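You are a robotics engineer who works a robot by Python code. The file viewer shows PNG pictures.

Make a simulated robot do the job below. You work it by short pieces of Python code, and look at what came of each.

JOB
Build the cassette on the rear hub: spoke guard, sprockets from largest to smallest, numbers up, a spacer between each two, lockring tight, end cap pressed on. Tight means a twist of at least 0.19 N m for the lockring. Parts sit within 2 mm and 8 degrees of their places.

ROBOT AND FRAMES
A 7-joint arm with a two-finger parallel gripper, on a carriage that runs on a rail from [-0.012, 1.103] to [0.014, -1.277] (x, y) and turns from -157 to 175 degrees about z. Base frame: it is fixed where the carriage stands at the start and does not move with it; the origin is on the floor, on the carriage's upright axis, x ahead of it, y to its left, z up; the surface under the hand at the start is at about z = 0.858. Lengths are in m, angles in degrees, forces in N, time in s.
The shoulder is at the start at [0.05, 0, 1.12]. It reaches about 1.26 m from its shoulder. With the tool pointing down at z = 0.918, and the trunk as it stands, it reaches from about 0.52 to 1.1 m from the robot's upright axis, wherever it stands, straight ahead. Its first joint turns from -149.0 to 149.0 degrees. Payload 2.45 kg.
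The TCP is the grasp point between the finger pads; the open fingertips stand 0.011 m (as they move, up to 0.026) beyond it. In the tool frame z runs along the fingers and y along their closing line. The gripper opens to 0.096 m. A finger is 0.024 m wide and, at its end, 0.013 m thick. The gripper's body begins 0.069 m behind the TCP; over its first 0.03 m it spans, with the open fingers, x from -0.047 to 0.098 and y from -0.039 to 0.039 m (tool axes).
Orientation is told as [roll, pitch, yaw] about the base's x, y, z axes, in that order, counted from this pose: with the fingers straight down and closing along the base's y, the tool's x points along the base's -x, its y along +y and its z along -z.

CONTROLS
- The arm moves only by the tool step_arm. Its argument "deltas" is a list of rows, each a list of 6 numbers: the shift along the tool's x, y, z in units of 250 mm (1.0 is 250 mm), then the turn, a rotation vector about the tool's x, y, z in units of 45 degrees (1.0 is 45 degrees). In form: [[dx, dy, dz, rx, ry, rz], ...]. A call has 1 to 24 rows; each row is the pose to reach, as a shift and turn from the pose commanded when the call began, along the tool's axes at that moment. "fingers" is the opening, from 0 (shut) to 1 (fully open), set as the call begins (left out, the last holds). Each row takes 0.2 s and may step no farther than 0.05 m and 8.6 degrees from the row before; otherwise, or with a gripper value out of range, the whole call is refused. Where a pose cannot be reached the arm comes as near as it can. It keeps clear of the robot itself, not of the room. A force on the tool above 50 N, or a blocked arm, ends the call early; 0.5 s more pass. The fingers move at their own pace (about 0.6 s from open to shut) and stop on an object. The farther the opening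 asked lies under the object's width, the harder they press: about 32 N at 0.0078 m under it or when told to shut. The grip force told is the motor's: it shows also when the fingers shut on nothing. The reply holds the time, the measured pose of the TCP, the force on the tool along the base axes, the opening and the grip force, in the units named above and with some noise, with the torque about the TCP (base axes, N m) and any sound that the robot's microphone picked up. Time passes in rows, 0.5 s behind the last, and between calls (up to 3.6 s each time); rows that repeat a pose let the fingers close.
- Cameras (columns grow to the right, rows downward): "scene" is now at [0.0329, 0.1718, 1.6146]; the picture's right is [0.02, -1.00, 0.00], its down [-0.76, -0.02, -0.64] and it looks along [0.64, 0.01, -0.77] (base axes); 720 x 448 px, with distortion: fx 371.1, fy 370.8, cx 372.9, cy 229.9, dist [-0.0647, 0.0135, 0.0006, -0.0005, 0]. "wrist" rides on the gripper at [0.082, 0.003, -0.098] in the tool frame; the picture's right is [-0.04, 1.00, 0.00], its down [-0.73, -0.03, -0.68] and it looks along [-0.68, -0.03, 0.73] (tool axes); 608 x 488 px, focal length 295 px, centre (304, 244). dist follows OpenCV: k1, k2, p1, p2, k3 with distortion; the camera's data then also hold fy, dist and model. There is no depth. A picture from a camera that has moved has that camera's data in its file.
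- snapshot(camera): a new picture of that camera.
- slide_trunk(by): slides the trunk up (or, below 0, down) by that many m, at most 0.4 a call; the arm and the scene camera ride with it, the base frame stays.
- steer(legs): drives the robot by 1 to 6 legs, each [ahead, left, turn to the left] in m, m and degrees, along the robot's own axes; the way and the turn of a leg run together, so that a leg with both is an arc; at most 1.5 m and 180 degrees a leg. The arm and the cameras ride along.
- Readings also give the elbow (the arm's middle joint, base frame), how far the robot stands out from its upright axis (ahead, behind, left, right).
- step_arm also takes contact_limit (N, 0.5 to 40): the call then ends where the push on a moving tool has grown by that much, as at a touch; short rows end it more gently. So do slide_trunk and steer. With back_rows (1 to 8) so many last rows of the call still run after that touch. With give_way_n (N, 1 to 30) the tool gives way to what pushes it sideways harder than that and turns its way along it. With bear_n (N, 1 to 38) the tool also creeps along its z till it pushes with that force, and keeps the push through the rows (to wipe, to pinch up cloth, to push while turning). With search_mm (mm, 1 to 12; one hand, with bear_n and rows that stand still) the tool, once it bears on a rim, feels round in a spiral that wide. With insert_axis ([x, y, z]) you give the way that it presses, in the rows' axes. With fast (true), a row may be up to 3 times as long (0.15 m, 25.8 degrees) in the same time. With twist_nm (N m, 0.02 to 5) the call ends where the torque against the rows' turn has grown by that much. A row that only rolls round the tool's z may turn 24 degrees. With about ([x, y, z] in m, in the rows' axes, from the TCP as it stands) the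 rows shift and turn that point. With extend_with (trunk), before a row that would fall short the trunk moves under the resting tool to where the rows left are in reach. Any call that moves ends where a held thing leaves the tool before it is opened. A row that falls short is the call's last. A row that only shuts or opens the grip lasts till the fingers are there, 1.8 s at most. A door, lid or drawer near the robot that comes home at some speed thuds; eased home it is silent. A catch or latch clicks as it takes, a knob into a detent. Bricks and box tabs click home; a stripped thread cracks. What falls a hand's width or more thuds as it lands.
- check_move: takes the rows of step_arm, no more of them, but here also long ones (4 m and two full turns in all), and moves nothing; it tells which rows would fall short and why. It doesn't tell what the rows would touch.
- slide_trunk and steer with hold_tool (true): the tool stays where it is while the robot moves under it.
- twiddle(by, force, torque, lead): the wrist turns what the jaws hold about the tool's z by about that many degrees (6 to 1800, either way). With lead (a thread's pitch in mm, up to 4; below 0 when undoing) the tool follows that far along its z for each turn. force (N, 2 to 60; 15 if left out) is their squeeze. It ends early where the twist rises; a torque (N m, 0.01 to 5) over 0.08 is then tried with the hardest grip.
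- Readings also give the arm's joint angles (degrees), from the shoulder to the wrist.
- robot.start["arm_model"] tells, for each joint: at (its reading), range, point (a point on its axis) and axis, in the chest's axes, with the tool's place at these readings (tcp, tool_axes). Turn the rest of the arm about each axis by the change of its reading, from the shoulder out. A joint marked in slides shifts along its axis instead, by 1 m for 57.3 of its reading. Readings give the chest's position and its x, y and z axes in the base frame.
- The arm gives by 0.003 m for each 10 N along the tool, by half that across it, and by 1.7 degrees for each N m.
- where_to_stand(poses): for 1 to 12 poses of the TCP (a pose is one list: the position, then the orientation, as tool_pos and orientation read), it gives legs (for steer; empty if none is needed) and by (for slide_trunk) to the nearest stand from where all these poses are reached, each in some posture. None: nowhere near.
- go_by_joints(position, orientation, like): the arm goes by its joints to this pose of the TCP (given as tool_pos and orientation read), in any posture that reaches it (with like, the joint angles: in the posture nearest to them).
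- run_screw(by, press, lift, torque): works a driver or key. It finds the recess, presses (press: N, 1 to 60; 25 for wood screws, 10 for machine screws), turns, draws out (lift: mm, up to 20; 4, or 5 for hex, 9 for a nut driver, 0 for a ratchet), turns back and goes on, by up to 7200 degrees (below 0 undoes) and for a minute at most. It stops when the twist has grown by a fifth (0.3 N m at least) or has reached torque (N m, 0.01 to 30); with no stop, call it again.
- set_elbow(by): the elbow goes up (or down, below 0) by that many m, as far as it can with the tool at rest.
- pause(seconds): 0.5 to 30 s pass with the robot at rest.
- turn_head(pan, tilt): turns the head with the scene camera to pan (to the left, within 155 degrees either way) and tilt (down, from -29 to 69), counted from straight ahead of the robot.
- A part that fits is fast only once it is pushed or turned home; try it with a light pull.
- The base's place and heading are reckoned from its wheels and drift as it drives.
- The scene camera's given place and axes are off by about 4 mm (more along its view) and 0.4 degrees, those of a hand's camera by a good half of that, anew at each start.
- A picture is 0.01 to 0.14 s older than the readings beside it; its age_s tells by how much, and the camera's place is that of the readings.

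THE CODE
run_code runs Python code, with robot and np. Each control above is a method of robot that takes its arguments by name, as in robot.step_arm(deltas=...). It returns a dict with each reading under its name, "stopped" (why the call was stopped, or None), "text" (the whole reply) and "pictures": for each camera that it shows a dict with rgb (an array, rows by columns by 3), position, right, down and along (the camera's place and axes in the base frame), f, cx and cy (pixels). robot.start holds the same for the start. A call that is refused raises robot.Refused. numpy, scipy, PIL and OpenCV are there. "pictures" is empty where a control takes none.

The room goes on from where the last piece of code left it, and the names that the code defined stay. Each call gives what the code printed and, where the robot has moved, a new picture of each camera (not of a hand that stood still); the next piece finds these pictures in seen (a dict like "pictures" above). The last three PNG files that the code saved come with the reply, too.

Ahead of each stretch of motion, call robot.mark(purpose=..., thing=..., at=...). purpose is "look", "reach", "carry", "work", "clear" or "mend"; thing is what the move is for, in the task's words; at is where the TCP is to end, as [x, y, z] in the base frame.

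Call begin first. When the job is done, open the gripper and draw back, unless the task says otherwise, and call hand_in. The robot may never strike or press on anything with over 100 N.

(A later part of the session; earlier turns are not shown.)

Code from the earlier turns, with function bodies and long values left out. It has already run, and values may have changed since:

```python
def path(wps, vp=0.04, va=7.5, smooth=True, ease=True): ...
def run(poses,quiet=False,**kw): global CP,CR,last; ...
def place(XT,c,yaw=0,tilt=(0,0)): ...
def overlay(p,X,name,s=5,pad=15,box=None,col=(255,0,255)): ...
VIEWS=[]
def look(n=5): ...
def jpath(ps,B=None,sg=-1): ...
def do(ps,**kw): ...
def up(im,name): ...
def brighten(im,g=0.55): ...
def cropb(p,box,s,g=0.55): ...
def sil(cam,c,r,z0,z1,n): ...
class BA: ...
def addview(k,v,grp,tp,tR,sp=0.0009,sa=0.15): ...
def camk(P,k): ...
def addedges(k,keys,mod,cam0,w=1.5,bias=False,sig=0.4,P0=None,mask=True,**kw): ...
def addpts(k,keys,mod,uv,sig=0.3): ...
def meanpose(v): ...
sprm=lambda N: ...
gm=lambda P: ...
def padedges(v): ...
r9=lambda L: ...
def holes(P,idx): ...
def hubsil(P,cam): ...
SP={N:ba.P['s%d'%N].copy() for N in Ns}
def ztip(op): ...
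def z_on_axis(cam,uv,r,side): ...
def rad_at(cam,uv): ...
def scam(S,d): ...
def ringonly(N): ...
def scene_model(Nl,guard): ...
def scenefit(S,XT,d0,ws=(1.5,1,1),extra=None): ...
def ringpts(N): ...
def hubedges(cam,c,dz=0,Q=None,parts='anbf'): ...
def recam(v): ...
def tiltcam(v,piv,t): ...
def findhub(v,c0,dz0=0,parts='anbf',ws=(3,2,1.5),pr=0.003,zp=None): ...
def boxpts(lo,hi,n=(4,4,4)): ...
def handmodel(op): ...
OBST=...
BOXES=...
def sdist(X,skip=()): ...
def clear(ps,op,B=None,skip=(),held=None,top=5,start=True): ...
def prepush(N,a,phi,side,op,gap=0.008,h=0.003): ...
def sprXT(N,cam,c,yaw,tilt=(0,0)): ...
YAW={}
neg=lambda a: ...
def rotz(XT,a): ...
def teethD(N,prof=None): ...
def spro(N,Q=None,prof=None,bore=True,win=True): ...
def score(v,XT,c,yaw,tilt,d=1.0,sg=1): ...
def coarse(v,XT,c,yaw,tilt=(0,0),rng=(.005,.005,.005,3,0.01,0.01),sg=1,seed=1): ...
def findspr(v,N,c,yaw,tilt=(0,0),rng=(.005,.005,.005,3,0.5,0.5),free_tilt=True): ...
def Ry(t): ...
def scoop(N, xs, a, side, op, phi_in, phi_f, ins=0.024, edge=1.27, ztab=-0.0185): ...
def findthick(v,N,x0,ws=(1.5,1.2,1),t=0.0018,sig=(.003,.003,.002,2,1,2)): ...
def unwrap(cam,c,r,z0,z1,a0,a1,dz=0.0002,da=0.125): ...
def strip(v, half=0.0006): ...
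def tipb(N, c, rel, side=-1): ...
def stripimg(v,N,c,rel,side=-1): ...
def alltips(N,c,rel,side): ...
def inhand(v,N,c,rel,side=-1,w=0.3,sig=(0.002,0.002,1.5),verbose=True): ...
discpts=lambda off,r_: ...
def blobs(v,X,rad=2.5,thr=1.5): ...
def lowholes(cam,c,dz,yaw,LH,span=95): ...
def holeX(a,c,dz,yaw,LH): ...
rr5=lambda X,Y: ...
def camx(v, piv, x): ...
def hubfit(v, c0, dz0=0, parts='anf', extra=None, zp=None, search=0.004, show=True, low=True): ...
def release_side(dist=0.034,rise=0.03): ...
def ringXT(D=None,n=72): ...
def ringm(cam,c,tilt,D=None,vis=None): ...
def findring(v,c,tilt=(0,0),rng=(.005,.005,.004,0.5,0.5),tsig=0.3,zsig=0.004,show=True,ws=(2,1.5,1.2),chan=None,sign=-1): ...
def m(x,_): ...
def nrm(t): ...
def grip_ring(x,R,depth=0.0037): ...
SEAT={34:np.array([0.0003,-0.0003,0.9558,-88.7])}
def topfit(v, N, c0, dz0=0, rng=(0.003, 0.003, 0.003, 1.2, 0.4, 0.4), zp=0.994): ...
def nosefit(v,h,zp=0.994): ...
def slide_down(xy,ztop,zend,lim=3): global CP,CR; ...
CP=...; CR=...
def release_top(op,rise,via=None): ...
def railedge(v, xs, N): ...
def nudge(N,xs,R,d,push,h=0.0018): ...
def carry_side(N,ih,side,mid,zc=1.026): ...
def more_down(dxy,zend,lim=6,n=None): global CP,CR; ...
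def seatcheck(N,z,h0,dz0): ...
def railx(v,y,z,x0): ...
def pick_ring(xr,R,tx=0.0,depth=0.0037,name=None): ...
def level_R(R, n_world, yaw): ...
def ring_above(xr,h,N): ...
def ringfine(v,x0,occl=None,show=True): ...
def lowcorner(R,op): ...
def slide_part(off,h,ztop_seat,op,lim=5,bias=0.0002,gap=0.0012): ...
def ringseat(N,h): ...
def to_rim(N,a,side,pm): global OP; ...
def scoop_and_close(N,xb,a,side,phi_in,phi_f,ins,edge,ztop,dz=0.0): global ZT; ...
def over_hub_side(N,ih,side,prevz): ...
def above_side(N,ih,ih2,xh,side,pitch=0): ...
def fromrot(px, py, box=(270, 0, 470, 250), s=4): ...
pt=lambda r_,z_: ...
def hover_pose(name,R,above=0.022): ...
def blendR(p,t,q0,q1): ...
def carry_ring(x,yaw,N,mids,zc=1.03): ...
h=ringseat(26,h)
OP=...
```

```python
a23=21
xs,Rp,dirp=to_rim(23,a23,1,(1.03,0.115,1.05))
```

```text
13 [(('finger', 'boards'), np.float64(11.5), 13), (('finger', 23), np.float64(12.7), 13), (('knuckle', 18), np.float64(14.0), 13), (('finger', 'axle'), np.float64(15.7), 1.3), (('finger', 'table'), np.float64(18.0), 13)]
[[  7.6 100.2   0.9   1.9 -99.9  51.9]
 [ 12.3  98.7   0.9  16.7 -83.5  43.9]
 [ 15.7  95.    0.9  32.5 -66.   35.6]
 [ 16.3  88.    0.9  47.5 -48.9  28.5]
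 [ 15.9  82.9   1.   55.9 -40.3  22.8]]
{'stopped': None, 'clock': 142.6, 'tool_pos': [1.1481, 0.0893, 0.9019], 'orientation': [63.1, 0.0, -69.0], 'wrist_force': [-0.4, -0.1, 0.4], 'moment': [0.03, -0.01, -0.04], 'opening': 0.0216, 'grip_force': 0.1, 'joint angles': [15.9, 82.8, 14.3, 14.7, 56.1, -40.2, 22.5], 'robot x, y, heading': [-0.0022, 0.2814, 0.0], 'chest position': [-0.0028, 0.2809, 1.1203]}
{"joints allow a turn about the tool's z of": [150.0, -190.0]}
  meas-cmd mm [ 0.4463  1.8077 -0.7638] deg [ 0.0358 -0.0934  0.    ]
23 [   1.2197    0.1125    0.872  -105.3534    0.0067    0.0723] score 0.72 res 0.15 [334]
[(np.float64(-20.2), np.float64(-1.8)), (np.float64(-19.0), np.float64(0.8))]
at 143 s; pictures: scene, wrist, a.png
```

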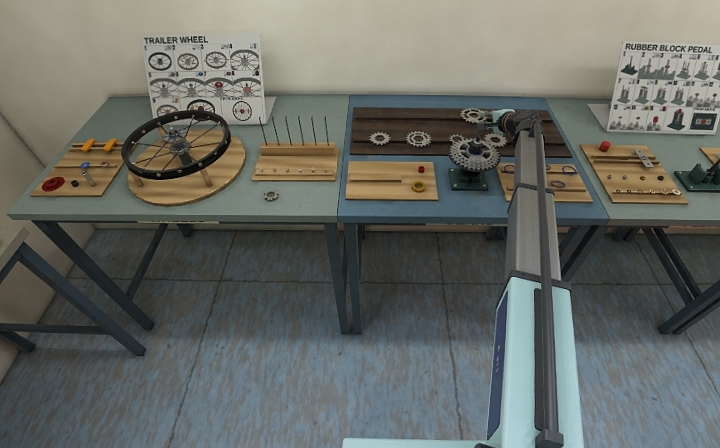

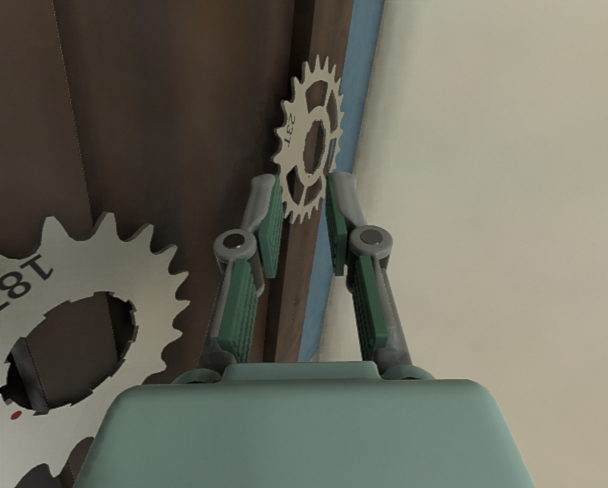

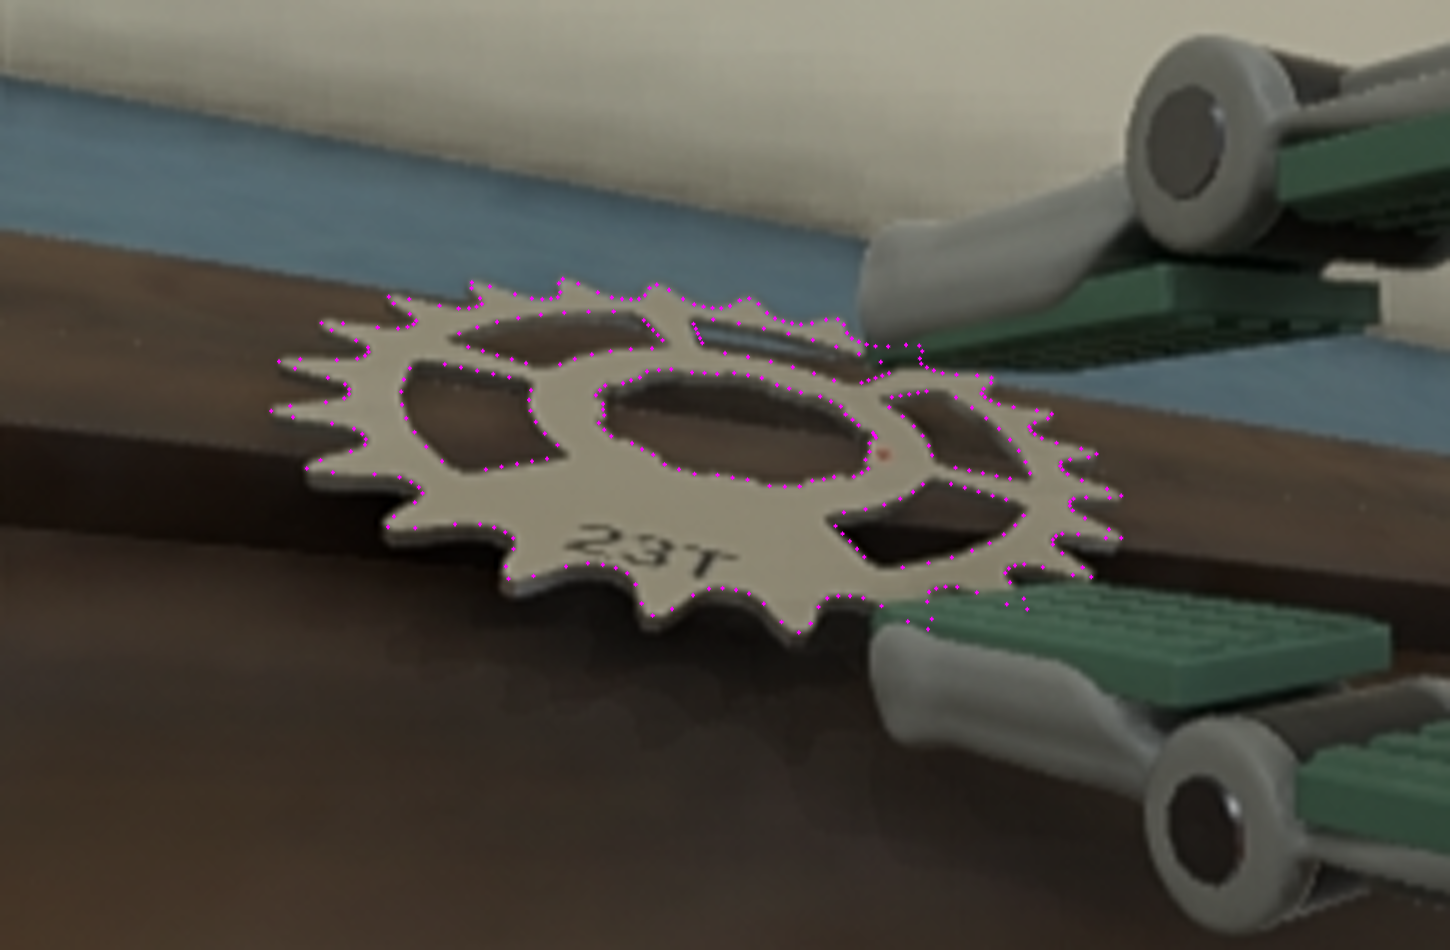

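```python
v=VIEWS[-1]
for dy in (0.06,0.075,0.09):
    print(dy,'rail',[(round((a-xs[0])*1000,1),b) for a,b in railx(v,xs[1]+dy,xs[2]-0.0018,xs[0]-0.012)],[(round((a-xs[0])*1000,1),b) for a,b in railx(v,xs[1]+dy,xs[2]-0.0018,xs[0]+0.005)],'board',[(round((a-xs[0])*1000,1),b) for a,b in railx(v,xs[1]+dy,xs[2]-0.0123,xs[0]+0.054)])
for dy in (-0.07,-0.09):
    print(dy,'rail',[(round((a-xs[0])*1000,1),b) for a,b in railx(v,xs[1]+dy,xs[2]-0.0018,xs[0]-0.012)],'board',[(round((a-xs[0])*1000,1),b) for a,b in railx(v,xs[1]+dy,xs[2]-0.0123,xs[0]+0.054)])
X=np.array([[xs[0]+dx,xs[1]+y_,xs[2]-dz] for y_ in np.arange(-0.1,0.1,0.004) for dx,dz in((-0.0165,0.0018),(0.0045,0.0018),(0.054,0.0123))])
up(brighten(overlay(v,X,None,4,box=(230,0,400,330)),0.55),'a.png')
```

```text
0.06 rail [(np.float64(-20.2), 1.5)] [] board [(np.float64(61.9), 1.2)]
0.075 rail [(np.float64(-22.7), 1.1)] [] board [(np.float64(61.8), 1.0)]
0.09 rail [(np.float64(-27.4), 0.9)] [] board [(np.float64(61.4), 1.0)]
-0.07 rail [(np.float64(-19.0), 1.3)] board [(np.float64(63.0), 0.8)]
-0.09 rail [(np.float64(-18.8), 1.2)] board [(np.float64(63.0), 0.7)]
at 143 s; pictures: a.png
```

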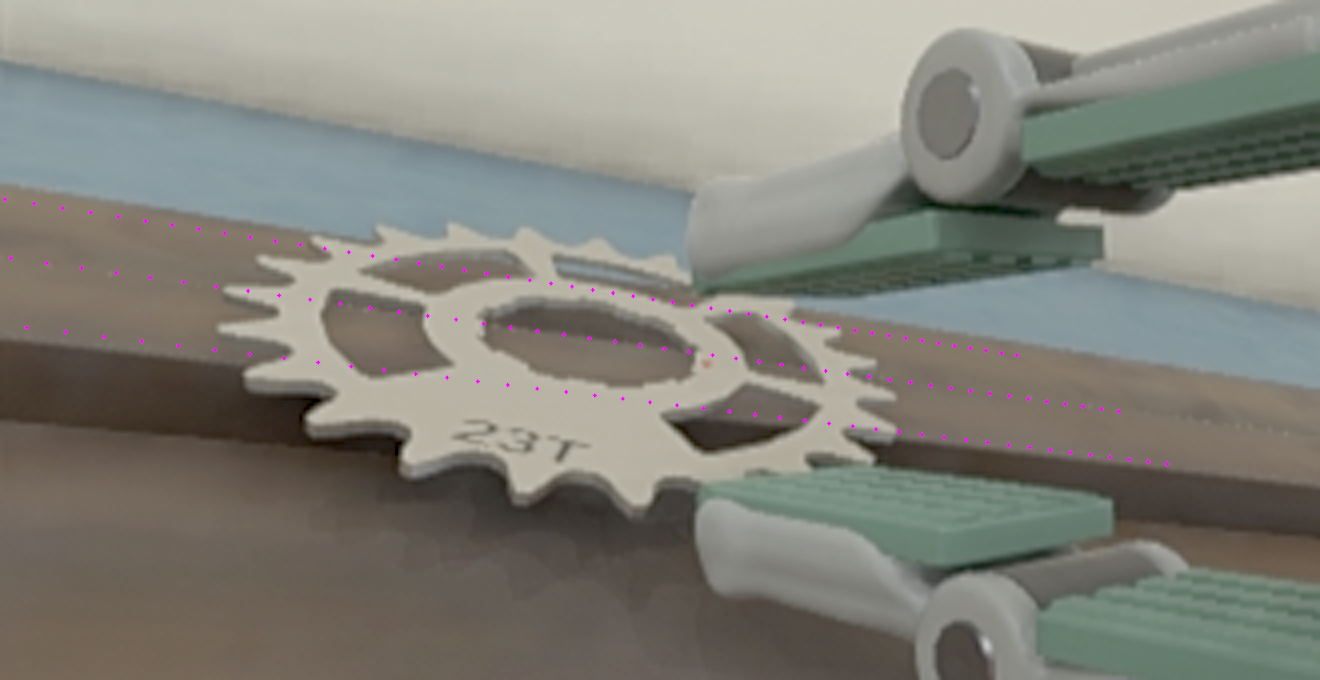

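```python
x23=xs.copy()
BOXES['farrail']=((xs[0]-0.0195,-0.15,0.85),(xs[0]+0.004,0.54,xs[2]-0.0018))
BOXES['boards']=((0.79,-0.16,0.8),(1.282,0.555,xs[2]-0.0123))
ps=nudge(23,xs,Rp,dirp,0.0062); print(len(ps),clear(ps,OP,skip=(23,)))
robot.mark(purpose='work',thing='23-tooth sprocket',at=list(map(float,ps[-1][0])))
r=run(ps,contact_limit=5)
v=look(); xb=findspr(v,23,xs[:3]+dirp*0.0095-[0,0,0.001],xs[3],(0,7),rng=(.005,.006,.003,6,2,8)); print('moved',(xb[:3]-xs[:3])*1000)
up(overlay(v,place(spro(23),xb[:3],xb[3],xb[4:])[0],None,5,box=(210,0,400,290)),'a.png')
```

```text
8 [(('finger', 'boards'), np.float64(3.0), 4), (('finger', 'table'), np.float64(10.7), 4), (('knuckle', 18), np.float64(11.1), 2), (('finger', 'farrail'), np.float64(11.9), 6), (('knuckle', 'boards'), np.float64(16.7), 4)]
{'stopped': None, 'clock': 144.7, 'tool_pos': [1.1617, 0.0907, 0.8999], 'orientation': [63.0, -0.1, -68.9], 'wrist_force': [0.1, 0.4, 0.2], 'moment': [-0.01, -0.01, 0.01], 'opening': 0.0216, 'grip_force': 0.0, 'joint angles': [15.5, 82.8, 14.6, 15.0, 55.8, -39.9, 22.8], 'robot x, y, heading': [-0.0022, 0.2814, 0.0], 'chest position': [-0.0028, 0.2808, 1.1203]}
{"joints allow a turn about the tool's z of": [150.0, -190.0]}
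  meas-cmd mm [1.877  1.2462 0.4061] deg [-0.0933 -0.0359  0.1   ]
23 [   1.2268    0.1143    0.8708 -105.9481   -0.0477   12.8264] score 0.57 res 0.2 [373]
moved [ 7.0461  1.8721 -1.2048]
at 145 s; pictures: scene, wrist, a.png
```

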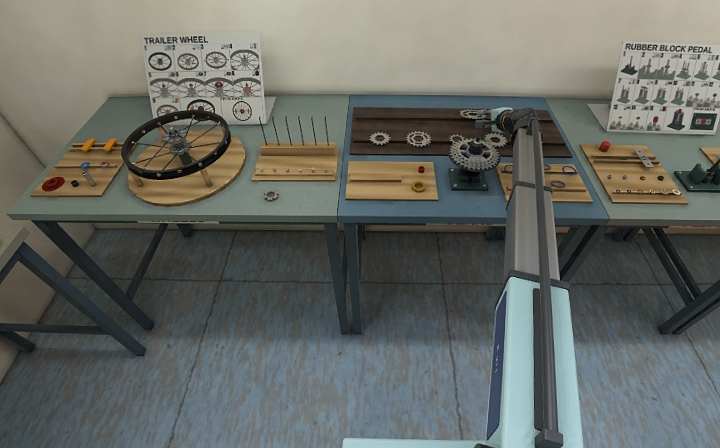

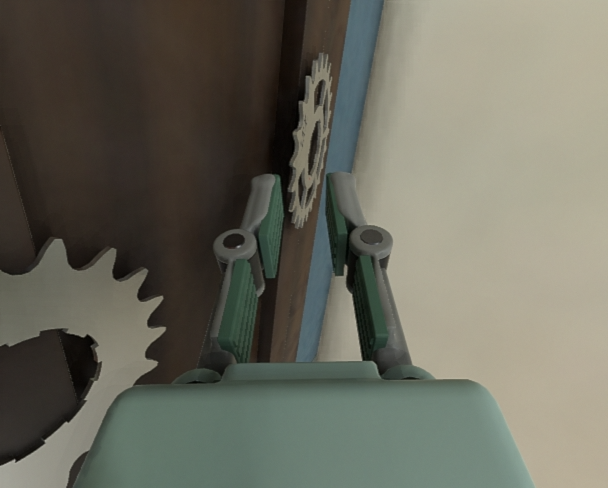

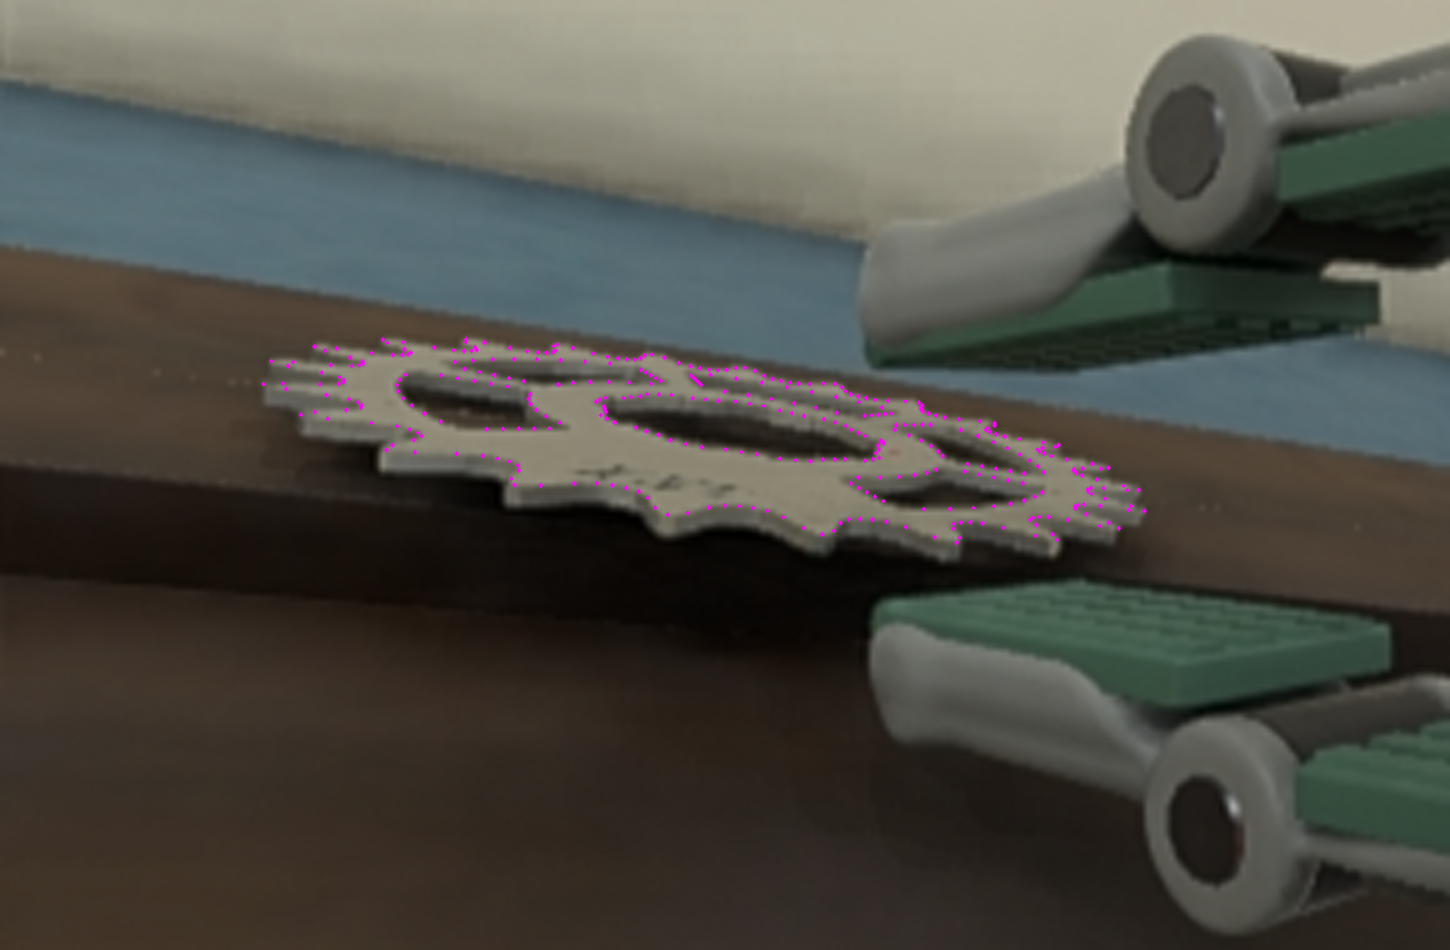

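```python
for dy in (0.055,-0.07):
    print(dy,'rail',railx(v,xb[1]+dy,x23[2]-0.0018-0.0004,x23[0]-0.02),'board',railx(v,xb[1]+dy,x23[2]-0.0123-0.0004,x23[0]+0.06))
ZT=0.8716-0.0018-0.0105-0.0065+0.0005
for ins in (0.018,0.019,0.02):
    (pi_,Ri),(pf,Rf),off=scoop(23,xb,a23,1,OP,22,21.5,ins=ins,edge=1.281)
    BOXES['farrail']=((1.1988,-0.15,0.85),(1.2225,0.54,0.8698))
    ps=path([(pi_+[0,0,0.0045],Ri),(pf,Rf)],0.007,2.5); print(ins,len(ps),clear(ps,OP,skip=(23,)),CP,pi_,pf)
```

```text
0.055 rail [(1.1978, 1.8)] board [(1.2803, 1.3)]
-0.07 rail [(1.1846, 0.3), (1.1892, 0.5), (1.1937, 0.3), (1.1958, -2.1), (1.1989, 1.6)] board [(1.2809, 0.8)]
0.018 6 [(('finger', 'farrail'), np.float64(1.9), 6), (('finger', 'boards'), np.float64(3.5), 5), (('body', 18), np.float64(10.1), 5), (('finger', 'table'), np.float64(11.2), 5), (('knuckle', 'boards'), np.float64(12.9), 5)] [1.1598 0.0895 0.8995] [1.1777 0.0934 0.8903] [1.1791 0.0938 0.8966]
0.019 6 [(('finger', 'farrail'), np.float64(1.0), 6), (('finger', 'boards'), np.float64(3.2), 5), (('body', 18), np.float64(10.0), 5), (('finger', 'table'), np.float64(10.9), 5), (('knuckle', 'boards'), np.float64(12.6), 5)] [1.1598 0.0895 0.8995] [1.1785 0.0938 0.89  ] [1.1799 0.0941 0.8962]
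0.02 6 [(('finger', 'farrail'), np.float64(0.1), 6), (('finger', 'boards'), np.float64(2.8), 5), (('body', 18), np.float64(10.0), 5), (('finger', 'table'), np.float64(10.6), 5), (('knuckle', 'boards'), np.float64(12.3), 5)] [1.1598 0.0895 0.8995] [1.1794 0.0941 0.8896] [1.1808 0.0945 0.8959]
at 145 s; pictures: none, as the robot has not moved
```

```python
ih=scoop_and_close(23,xb,a23,1,22,21.5,0.018,1.281,0.8716,dz=0.0045); print(ih)
```

```text
6 [(('finger', 'farrail'), np.float64(1.9), 6), (('finger', 'boards'), np.float64(3.5), 5), (('body', 18), np.float64(10.1), 5), (('finger', 'table'), np.float64(11.2), 5), (('knuckle', 'boards'), np.float64(12.9), 5)]
{'stopped': None, 'clock': 146.3, 'tool_pos': [1.1796, 0.0929, 0.8954], 'orientation': [69.6, 7.5, -70.4], 'wrist_force': [-2.0, -0.9, -0.5], 'moment': [-0.05, 0.05, -0.01], 'opening': 0.0216, 'grip_force': 1.0, 'joint angles': [15.6, 81.3, 15.1, 15.5, 68.4, -38.5, 19.8], 'robot x, y, heading': [-0.0022, 0.2813, 0.0], 'chest position': [-0.0029, 0.2808, 1.1203]}
{"joints allow a turn about the tool's z of": [150.0, -190.0]}
  meas-cmd mm [ 0.5464 -0.8678 -1.1656] deg [-0.1141  0.1795 -0.027 ]
23 [   1.2348    0.1168    0.8723 -105.9965    0.3691   13.0316] score 0.36 res 0.19 [374]
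in tool [-0.0003 -0.0021  0.0649] [0.     0.     0.0574]
None
at 146 s; pictures: scene, wrist, b.png
```

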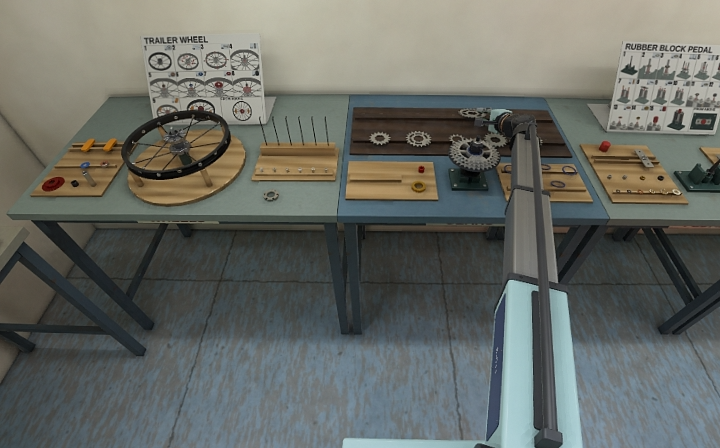

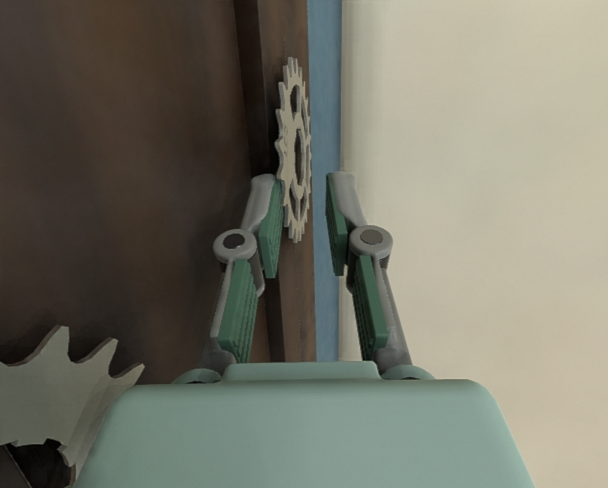

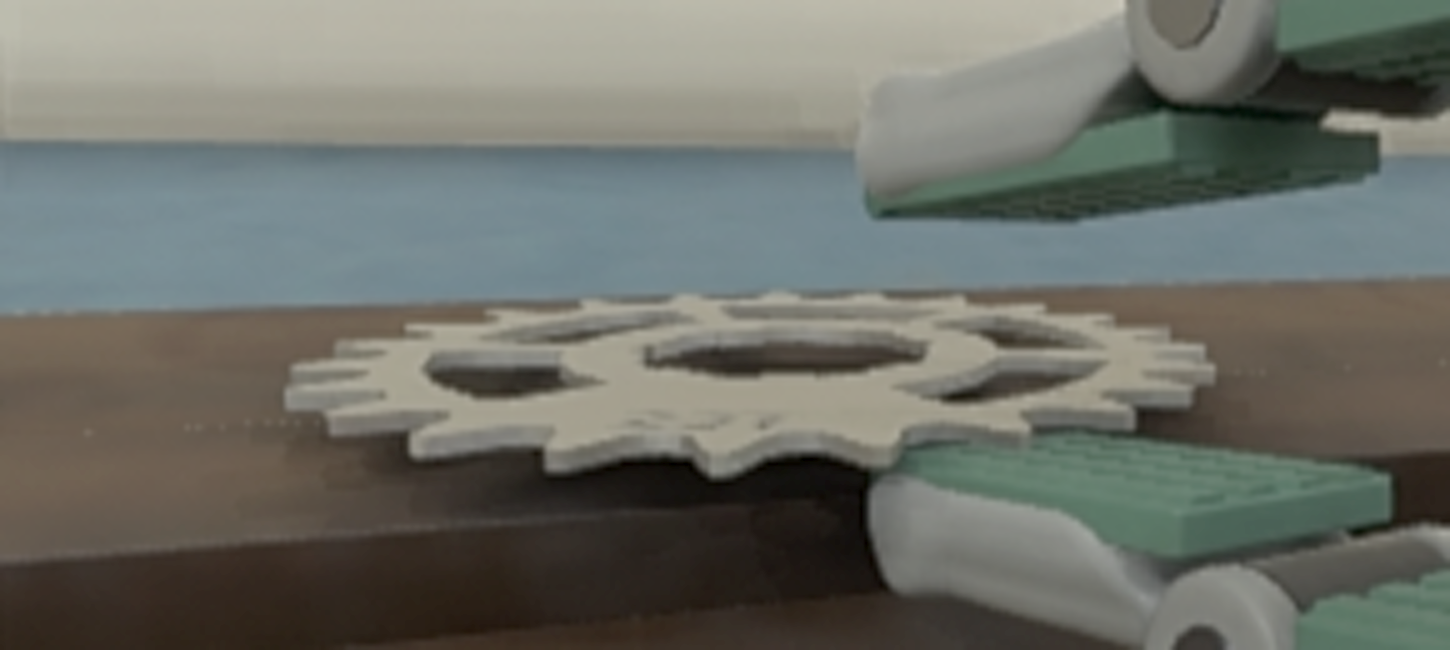

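```python
v=VIEWS[-1]; v.pop('_g',None)
xc=findspr(v,23,[1.2348,0.1168,0.8723],-106,(0,13),rng=(.001,.001,.001,1,1,1))
for dy in (0.06,0.08):
    print('rail',railx(v,xc[1]+dy,0.8698,1.198),railx(v,xc[1]+dy,0.8708,1.198),'board',railx(v,xc[1]+dy,0.8593,1.28),railx(v,xc[1]+dy,0.8603,1.28))
(pi_,Ri),(pf,Rf),off=scoop(23,xc,a23,1,OP,21.5,21.5,ins=0.0112,edge=1.281)
print(CP,pf,CR.T@(pf-CP),CR)
```

```text
23 [   1.235     0.1168    0.8723 -106.0523    0.3547   13.0096] score 0.54 res 0.18 [376]
rail [(1.1841, -1.4), (1.2022, 1.9)] [(1.1826, -1.4), (1.2003, 1.9)] board [(1.288, 1.4)] [(1.2854, 1.4)]
rail [(1.188, -1.2), (1.2048, 1.8)] [(1.1865, -1.2), (1.2031, 1.8)] board [(1.2877, 1.2)] [(1.2852, 1.1)]
[1.1791 0.0938 0.8966] [1.1813 0.0938 0.9   ] [-0.0002  0.004   0.0007] [[-0.3334  0.3665  0.8686]
 [ 0.9336  0.      0.3584]
 [ 0.1313  0.9304 -0.3422]]
at 146 s; pictures: none, as the robot has not moved
```

```python
p1=pf+[-0.0008,0,0.0008]; p2=p1+[-0.0085,-0.001,0.0]
robot.mark(purpose='mend',thing='23-tooth sprocket, bite too shallow',at=list(map(float,p2)))
r=run([(p1,Rf),(p1,Rf)],fingers=0)
v=look(); ihs=inhand(v,23,(-0.0003,0.0645),xc[3]-a23,side=1); up(cropb(v,(240,0,370,290),5,0.7),'b.png')
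print('centre',CP+CR@[ihs[0],0,ihs[1]])
for dy in (0.06,):
    print('rail',railx(v,xc[1]+dy,0.8698,1.198),railx(v,xc[1]+dy,0.8708,1.198),'board',railx(v,xc[1]+dy,0.8593,1.28),railx(v,xc[1]+dy,0.8603,1.28))
```

```text
{'stopped': None, 'clock': 147.2, 'tool_pos': [1.1821, 0.0954, 0.8991], 'orientation': [70.2, 7.3, -70.3], 'wrist_force': [-0.5, -0.2, -0.1], 'moment': [0.0, 0.01, 0.01], 'opening': 0.0021, 'grip_force': 28.5, 'joint angles': [15.5, 81.5, 15.1, 15.5, 68.8, -38.4, 19.4], 'robot x, y, heading': [-0.0022, 0.2814, 0.0], 'chest position': [-0.0028, 0.2808, 1.1203]}
{"joints allow a turn about the tool's z of": [150.0, -190.0]}
  meas-cmd mm [ 1.6468  1.5884 -1.7371] deg [-0.1022 -0.4482 -0.0049]
in hand [  -0.0001    0.0652 -126.1829] +- [0.0002 0.0003 0.2168] 15 res deg [ 0.07 -0.1  -0.01 -0.    0.08 -0.01  0.11 -0.06 -0.03 -0.05  0.1  -0.02  0.    0.15 -0.07]
centre [1.2371 0.1171 0.8785]
rail [(1.1824, -1.4), (1.1986, 1.8)] [(1.197, 1.9)] board [(1.2785, 1.6), (1.2803, 1.0), (1.2853, -1.1)] [(1.2763, 1.6), (1.2776, 1.0), (1.2831, -0.9)]
at 147 s; pictures: scene, wrist, b.png
```

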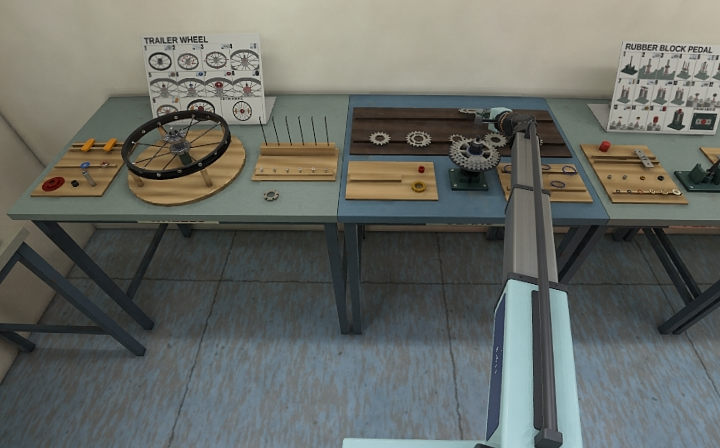

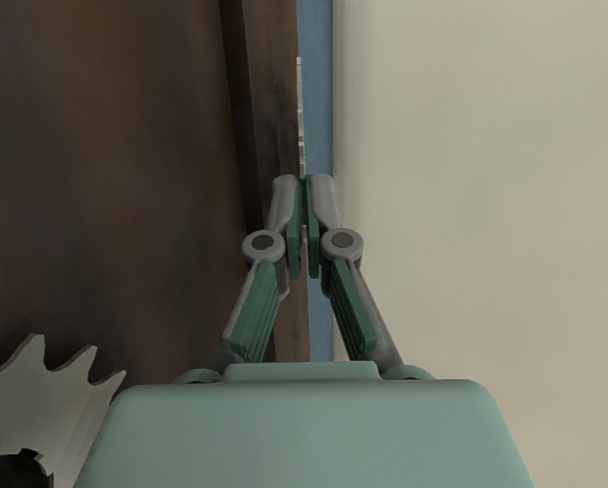

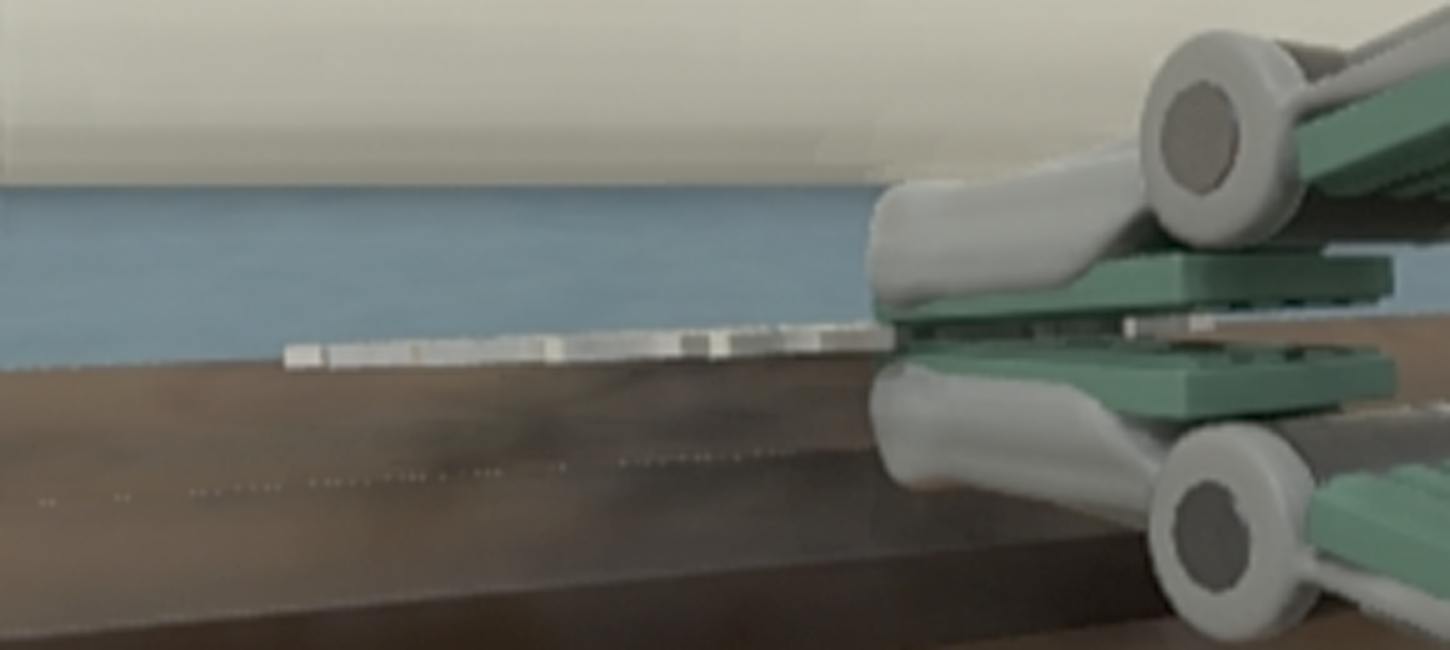

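```python
ih=ihs.copy()
for mid in [(1.03,0.13,1.06),(1.05,0.12,1.075),(0.98,0.12,1.07)]:
    ps=carry_side(23,ih,1,mid)
```

```text
16 [(('held', 'axle'), np.float64(21.2), 12), (('finger', 'hub'), np.float64(21.7), 12.7), (('finger', 'axle'), np.float64(22.8), 12.3), (('held', 'hub'), np.float64(33.1), 12.7), (('camera', 'hub'), np.float64(35.1), 5.7)]
[[ 15.7  82.1   1.   69.7 -38.4  18.7]
 [ 17.8  84.3   0.9  79.7 -43.1   7.9]
 [ 20.9  86.1   0.8  87.  -51.   -0.1]
 [ 22.7  84.4   0.7  91.9 -57.1  -5.7]]
16 [(('finger', 'hub'), np.float64(23.0), 12.7), (('held', 'axle'), np.float64(23.7), 12), (('finger', 'axle'), np.float64(24.0), 12.3), (('held', 'hub'), np.float64(34.4), 12.7), (('arm', 's34'), np.float64(43.3), 0)]
[[ 15.7  82.1   1.   69.8 -38.4  18.6]
 [ 18.1  84.8   0.9  79.9 -43.8   7.8]
 [ 21.5  87.5   0.8  87.1 -52.5   0.3]
 [ 22.9  84.7   0.7  91.9 -57.5  -5.4]]
16 [(('finger', 'hub'), np.float64(26.5), 13), (('held', 'axle'), np.float64(27.4), 12.3), (('finger', 'axle'), np.float64(30.2), 12.7), (('camera', 'hub'), np.float64(33.3), 5.3), (('held', 'hub'), np.float64(36.8), 12.7)]
[[ 15.7  82.1   1.   69.7 -38.4  18.7]
 [ 18.1  84.2   0.9  78.7 -42.9   8.9]
 [ 21.5  86.    0.8  85.1 -50.4   1.9]
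 [ 23.9  85.5   0.7  90.7 -57.4  -4.1]]
at 147 s; pictures: none, as the robot has not moved
```

```python
ps=carry_side(23,ih,1,(1.03,0.13,1.062))
robot.mark(purpose='carry',thing='23-tooth sprocket',at=list(map(float,ps[-1][0])))
r=run(ps[:1]); rest=ps[1:]
v=look(); ihs=inhand(v,23,ih[:2],ih[2],side=1); up(cropb(v,(240,0,370,290),5,0.7),'b.png')
```

```text
16 [(('held', 'axle'), np.float64(21.7), 12), (('finger', 'hub'), np.float64(21.9), 12.7), (('finger', 'axle'), np.float64(22.9), 12.3), (('held', 'hub'), np.float64(33.4), 12.7), (('camera', 'hub'), np.float64(36.1), 5.7)]
[[ 15.7  82.1   1.   69.7 -38.4  18.7]
 [ 17.8  84.3   0.9  79.7 -43.1   7.9]
 [ 20.9  86.2   0.8  86.9 -51.    0.1]
 [ 22.7  84.5   0.7  91.9 -57.1  -5.6]]
{'stopped': None, 'clock': 148.1, 'tool_pos': [1.1807, 0.0948, 0.9145], 'orientation': [71.2, 7.1, -70.2], 'wrist_force': [-0.4, 0.9, -1.7], 'moment': [0.02, -0.01, 0.0], 'opening': 0.0021, 'grip_force': 28.5, 'joint angles': [15.6, 82.1, 15.0, 15.4, 70.0, -38.2, 18.4], 'robot x, y, heading': [-0.0022, 0.2814, 0.0], 'chest position': [-0.0028, 0.2808, 1.1203]}
{"joints allow a turn about the tool's z of": [150.0, -190.0]}
  meas-cmd mm [ 1.7876  0.9884 -0.6297] deg [ 0.0451 -0.0548 -0.0311]
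in hand [  -0.0001    0.0658 -125.8183] +- [0.0001 0.0003 0.1682] 15 res deg [ 0.1  -0.   -0.15 -0.03  0.02  0.09  0.05  0.12 -0.03 -0.03 -0.07  0.05 -0.07 -0.09  0.03]
at 148 s; pictures: scene, wrist, b.png
```

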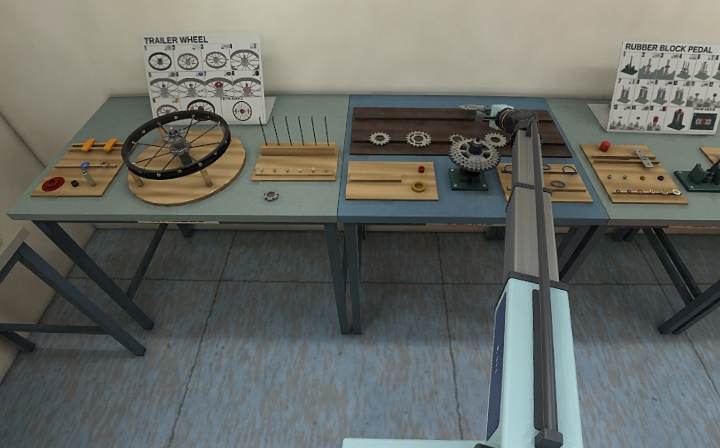

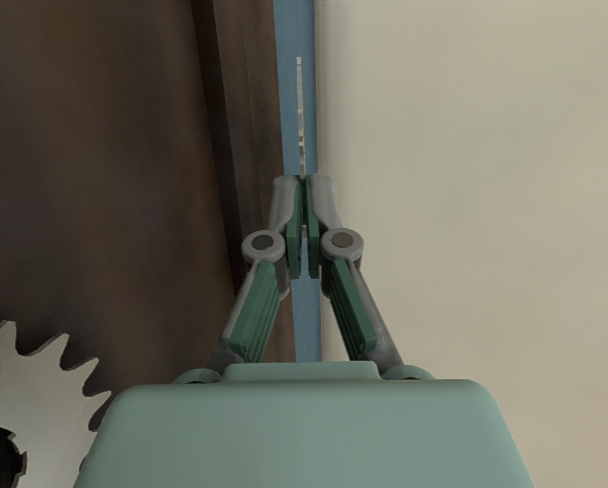

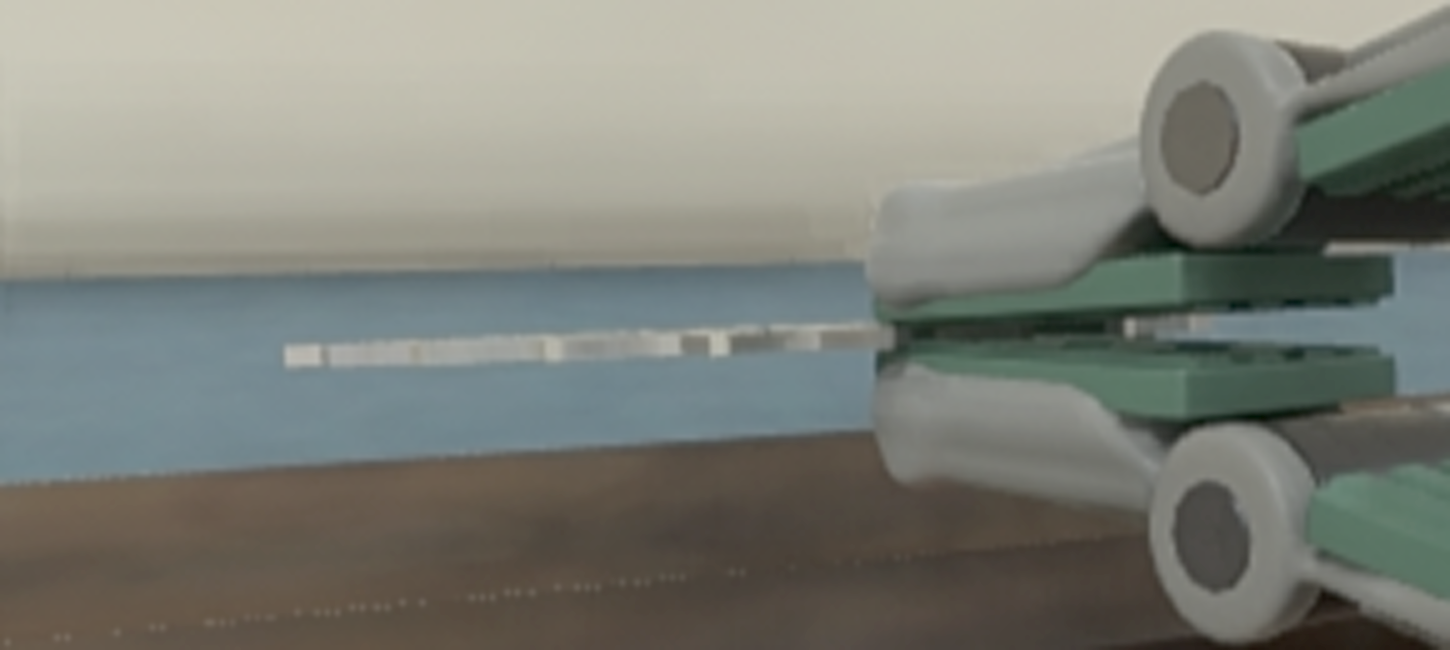

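```python
r=do(rest)
ih=(ih+ihs)/2
ih2,xh=over_hub_side(23,ih,1,SEAT[26][2])
```

```text
{'stopped': None, 'clock': 151.6, 'tool_pos': [0.8357, 0.1427, 1.0237], 'orientation': [90.3, -0.1, -53.3], 'wrist_force': [0.7, 0.0, -0.2], 'moment': [-0.01, 0.0, -0.01], 'opening': 0.0021, 'grip_force': 28.4, 'joint angles': [23.5, 81.8, 6.1, 6.4, 95.0, -60.6, -9.7], 'robot x, y, heading': [-0.0022, 0.2814, 0.0], 'chest position': [-0.0028, 0.2808, 1.1203]}
{"joints allow a turn about the tool's z of": [180.0, -160.0]}
  meas-cmd mm [ 2.0211 -0.2038 -2.3   ] deg [ 0.0992 -0.3003 -0.0327]
in hand [  -0.0001    0.0654 -126.0044] +- [0.0001 0.0003 0.2075] 15 res deg [ 0.16  0.03 -0.13 -0.02  0.01  0.08 -0.01  0.11 -0.05  0.08 -0.06 -0.04 -0.04  0.09 -0.13]
hub [ 0.885   0.1829  0.0023  0.1536 -0.0686  0.19  ] res 0.12 69 9
sprocket [0.8861 0.182  1.026 ]
at 152 s; pictures: scene, wrist, a.png
```

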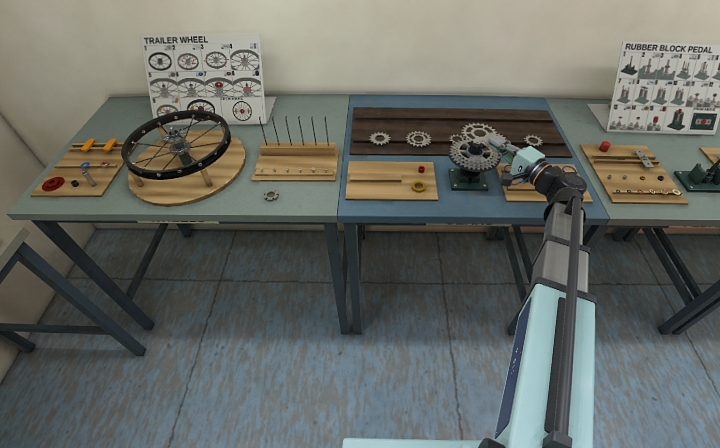

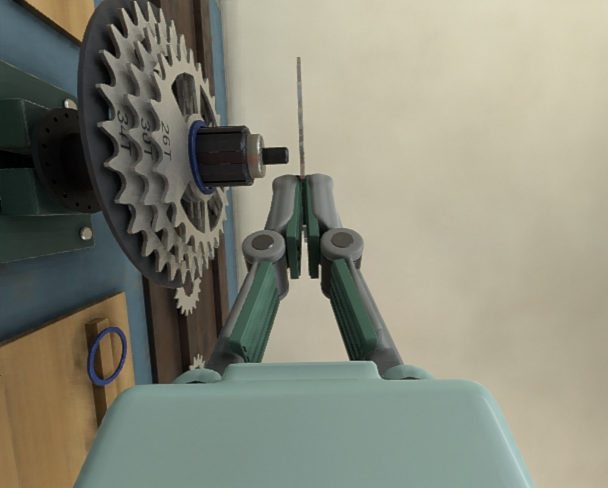

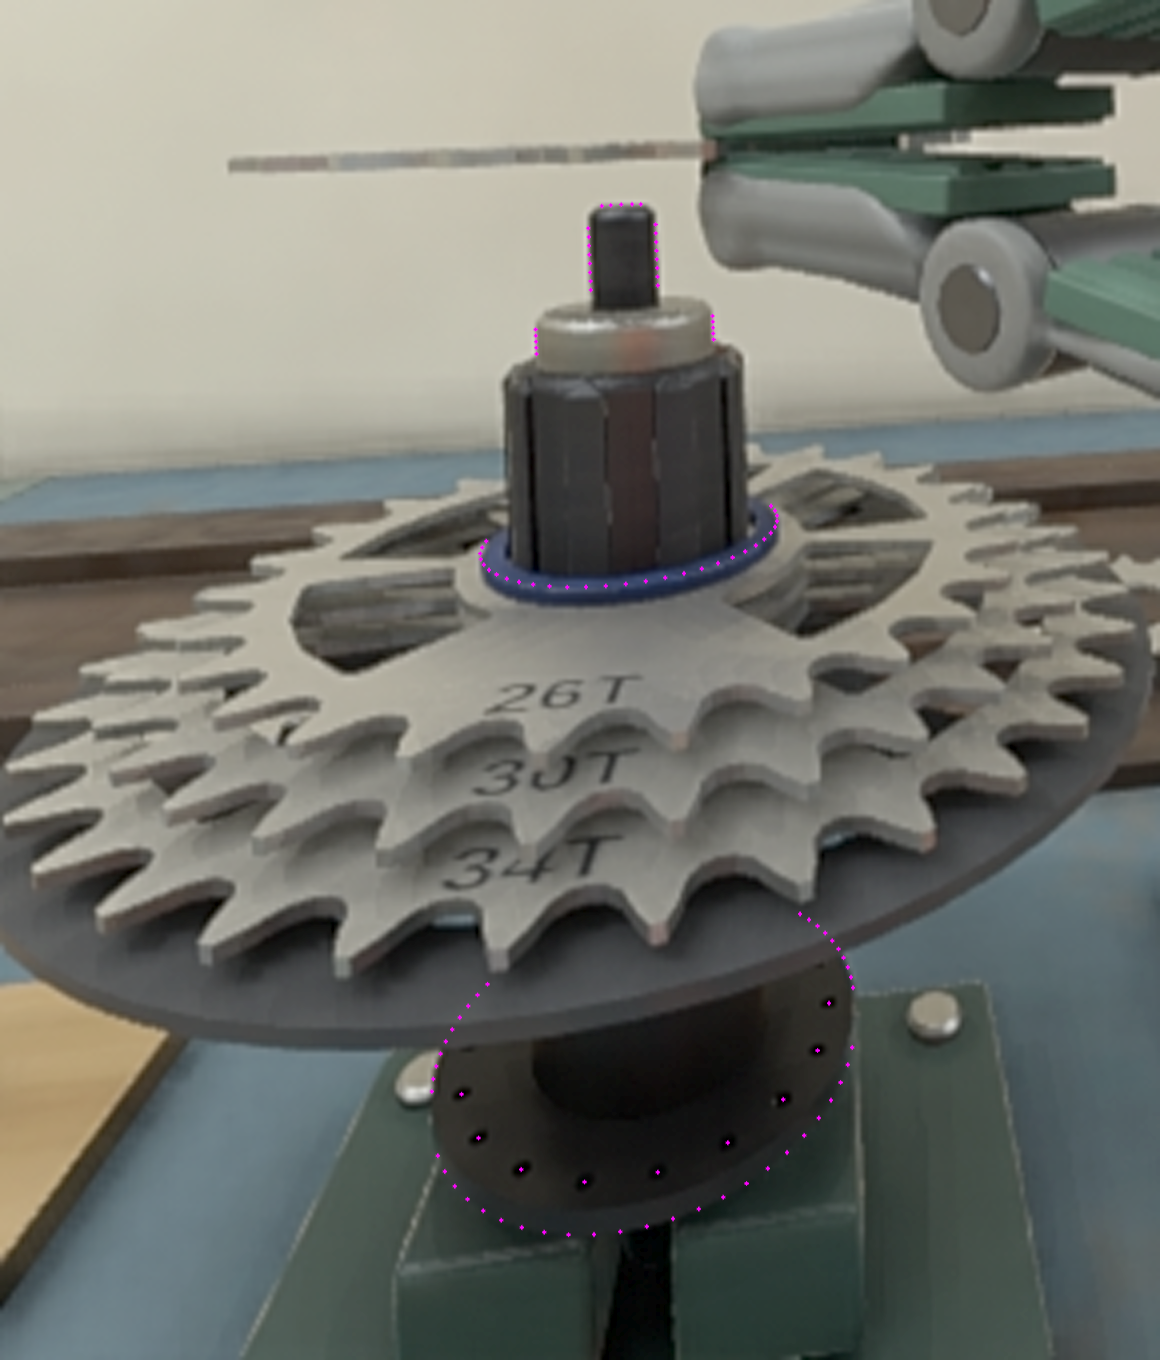

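```python
ihm,xh,d=above_side(23,ih,ih2,xh,1)
```

```text
{'stopped': None, 'clock': 152.8, 'tool_pos': [0.834, 0.1446, 0.997], 'orientation': [90.4, -0.1, -53.1], 'wrist_force': [0.4, 0.2, -0.6], 'moment': [0.01, 0.02, 0.03], 'opening': 0.0021, 'grip_force': 28.6, 'joint angles': [23.4, 79.4, 6.2, 6.5, 96.4, -60.9, -12.5], 'robot x, y, heading': [-0.0022, 0.2814, 0.0], 'chest position': [-0.0028, 0.2809, 1.1203]}
{"joints allow a turn about the tool's z of": [180.0, -160.0]}
  meas-cmd mm [ 1.4855  0.7641 -0.5   ] deg [ 0.1597 -0.3801  0.1579]
in hand [  -0.0002    0.066  -125.943 ] +- [0.0002 0.0003 0.2057] 14 res deg [ 0.08  0.05 -0.11 -0.    0.09 -0.05  0.1  -0.07  0.1  -0.1   0.01 -0.01  0.   -0.22]
hub [ 0.8862  0.1813  0.0009  0.1238 -0.2116  0.0653] res 0.09 67 9
sprocket [0.8856 0.1831 0.9975] [0.885  0.1829 0.9975]
correction mm [ 0.9815 -1.6831]
at 153 s; pictures: scene, wrist
```

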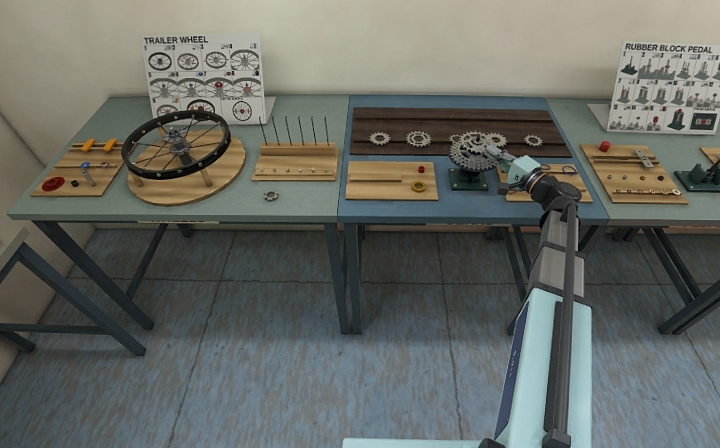

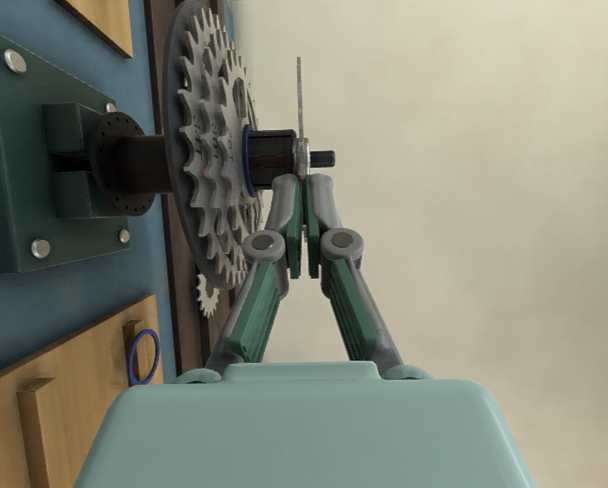

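```python
zend=SEAT[26][2]+xh[2]+0.0188
print(clear([(np.r_[CP[:2]+d,zend-xh[2]],CR)],0.008,start=False))
r=slide_down(CP[:2]+d,0.992+xh[2],zend,lim=3)
v=look(); ih3=inhand(v,23,ihm[:2],ihm[2],1); xh2=hubfit(v,xh[:2],xh[2],search=0.002)
print('sprocket',CP+CR@[ih3[0],0,ih3[1]],CP+CR@[ihm[0],0,ihm[1]]); up(cropb(v,(220,20,370,290),5,0.7),'b.png')
```

```text
[(('finger', 's26'), np.float64(2.3), 0), (('finger', 's30'), np.float64(6.8), 0), (('finger', 's34'), np.float64(11.0), 0), (('knuckle', 's34'), np.float64(11.4), 0), (('knuckle', 'guard'), np.float64(12.9), 0)]
{'stopped': None, 'clock': 154.5, 'tool_pos': [0.8347, 0.1433, 0.983], 'orientation': [90.2, 0.0, -53.1], 'wrist_force': [0.9, 0.2, -0.9], 'moment': [0.02, 0.03, 0.0], 'opening': 0.0021, 'grip_force': 28.4, 'joint angles': [23.5, 78.4, 6.3, 6.6, 96.9, -61.1, -13.7], 'robot x, y, heading': [-0.0022, 0.2814, 0.0], 'chest position': [-0.0028, 0.2808, 1.1203]}
{"joints allow a turn about the tool's z of": [180.0, -160.0]}
  meas-cmd mm [ 1.204   1.1472 -1.3176] deg [ 0.1199 -0.1601  0.1575]
in hand [  -0.0001    0.0654 -126.0769] +- [0.0002 0.0003 0.187 ] 15 res deg [ 0.03  0.04 -0.13  0.01  0.09 -0.08  0.1  -0.07  0.1  -0.06  0.06 -0.05 -0.05  0.09 -0.13]
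hub [ 0.8861  0.1813  0.001   0.101  -0.1538 -0.1107] res 0.09 68 9
sprocket [0.886  0.1812 0.9843] [0.8862 0.1813 0.9843]
at 154 s; pictures: scene, wrist, b.png
```

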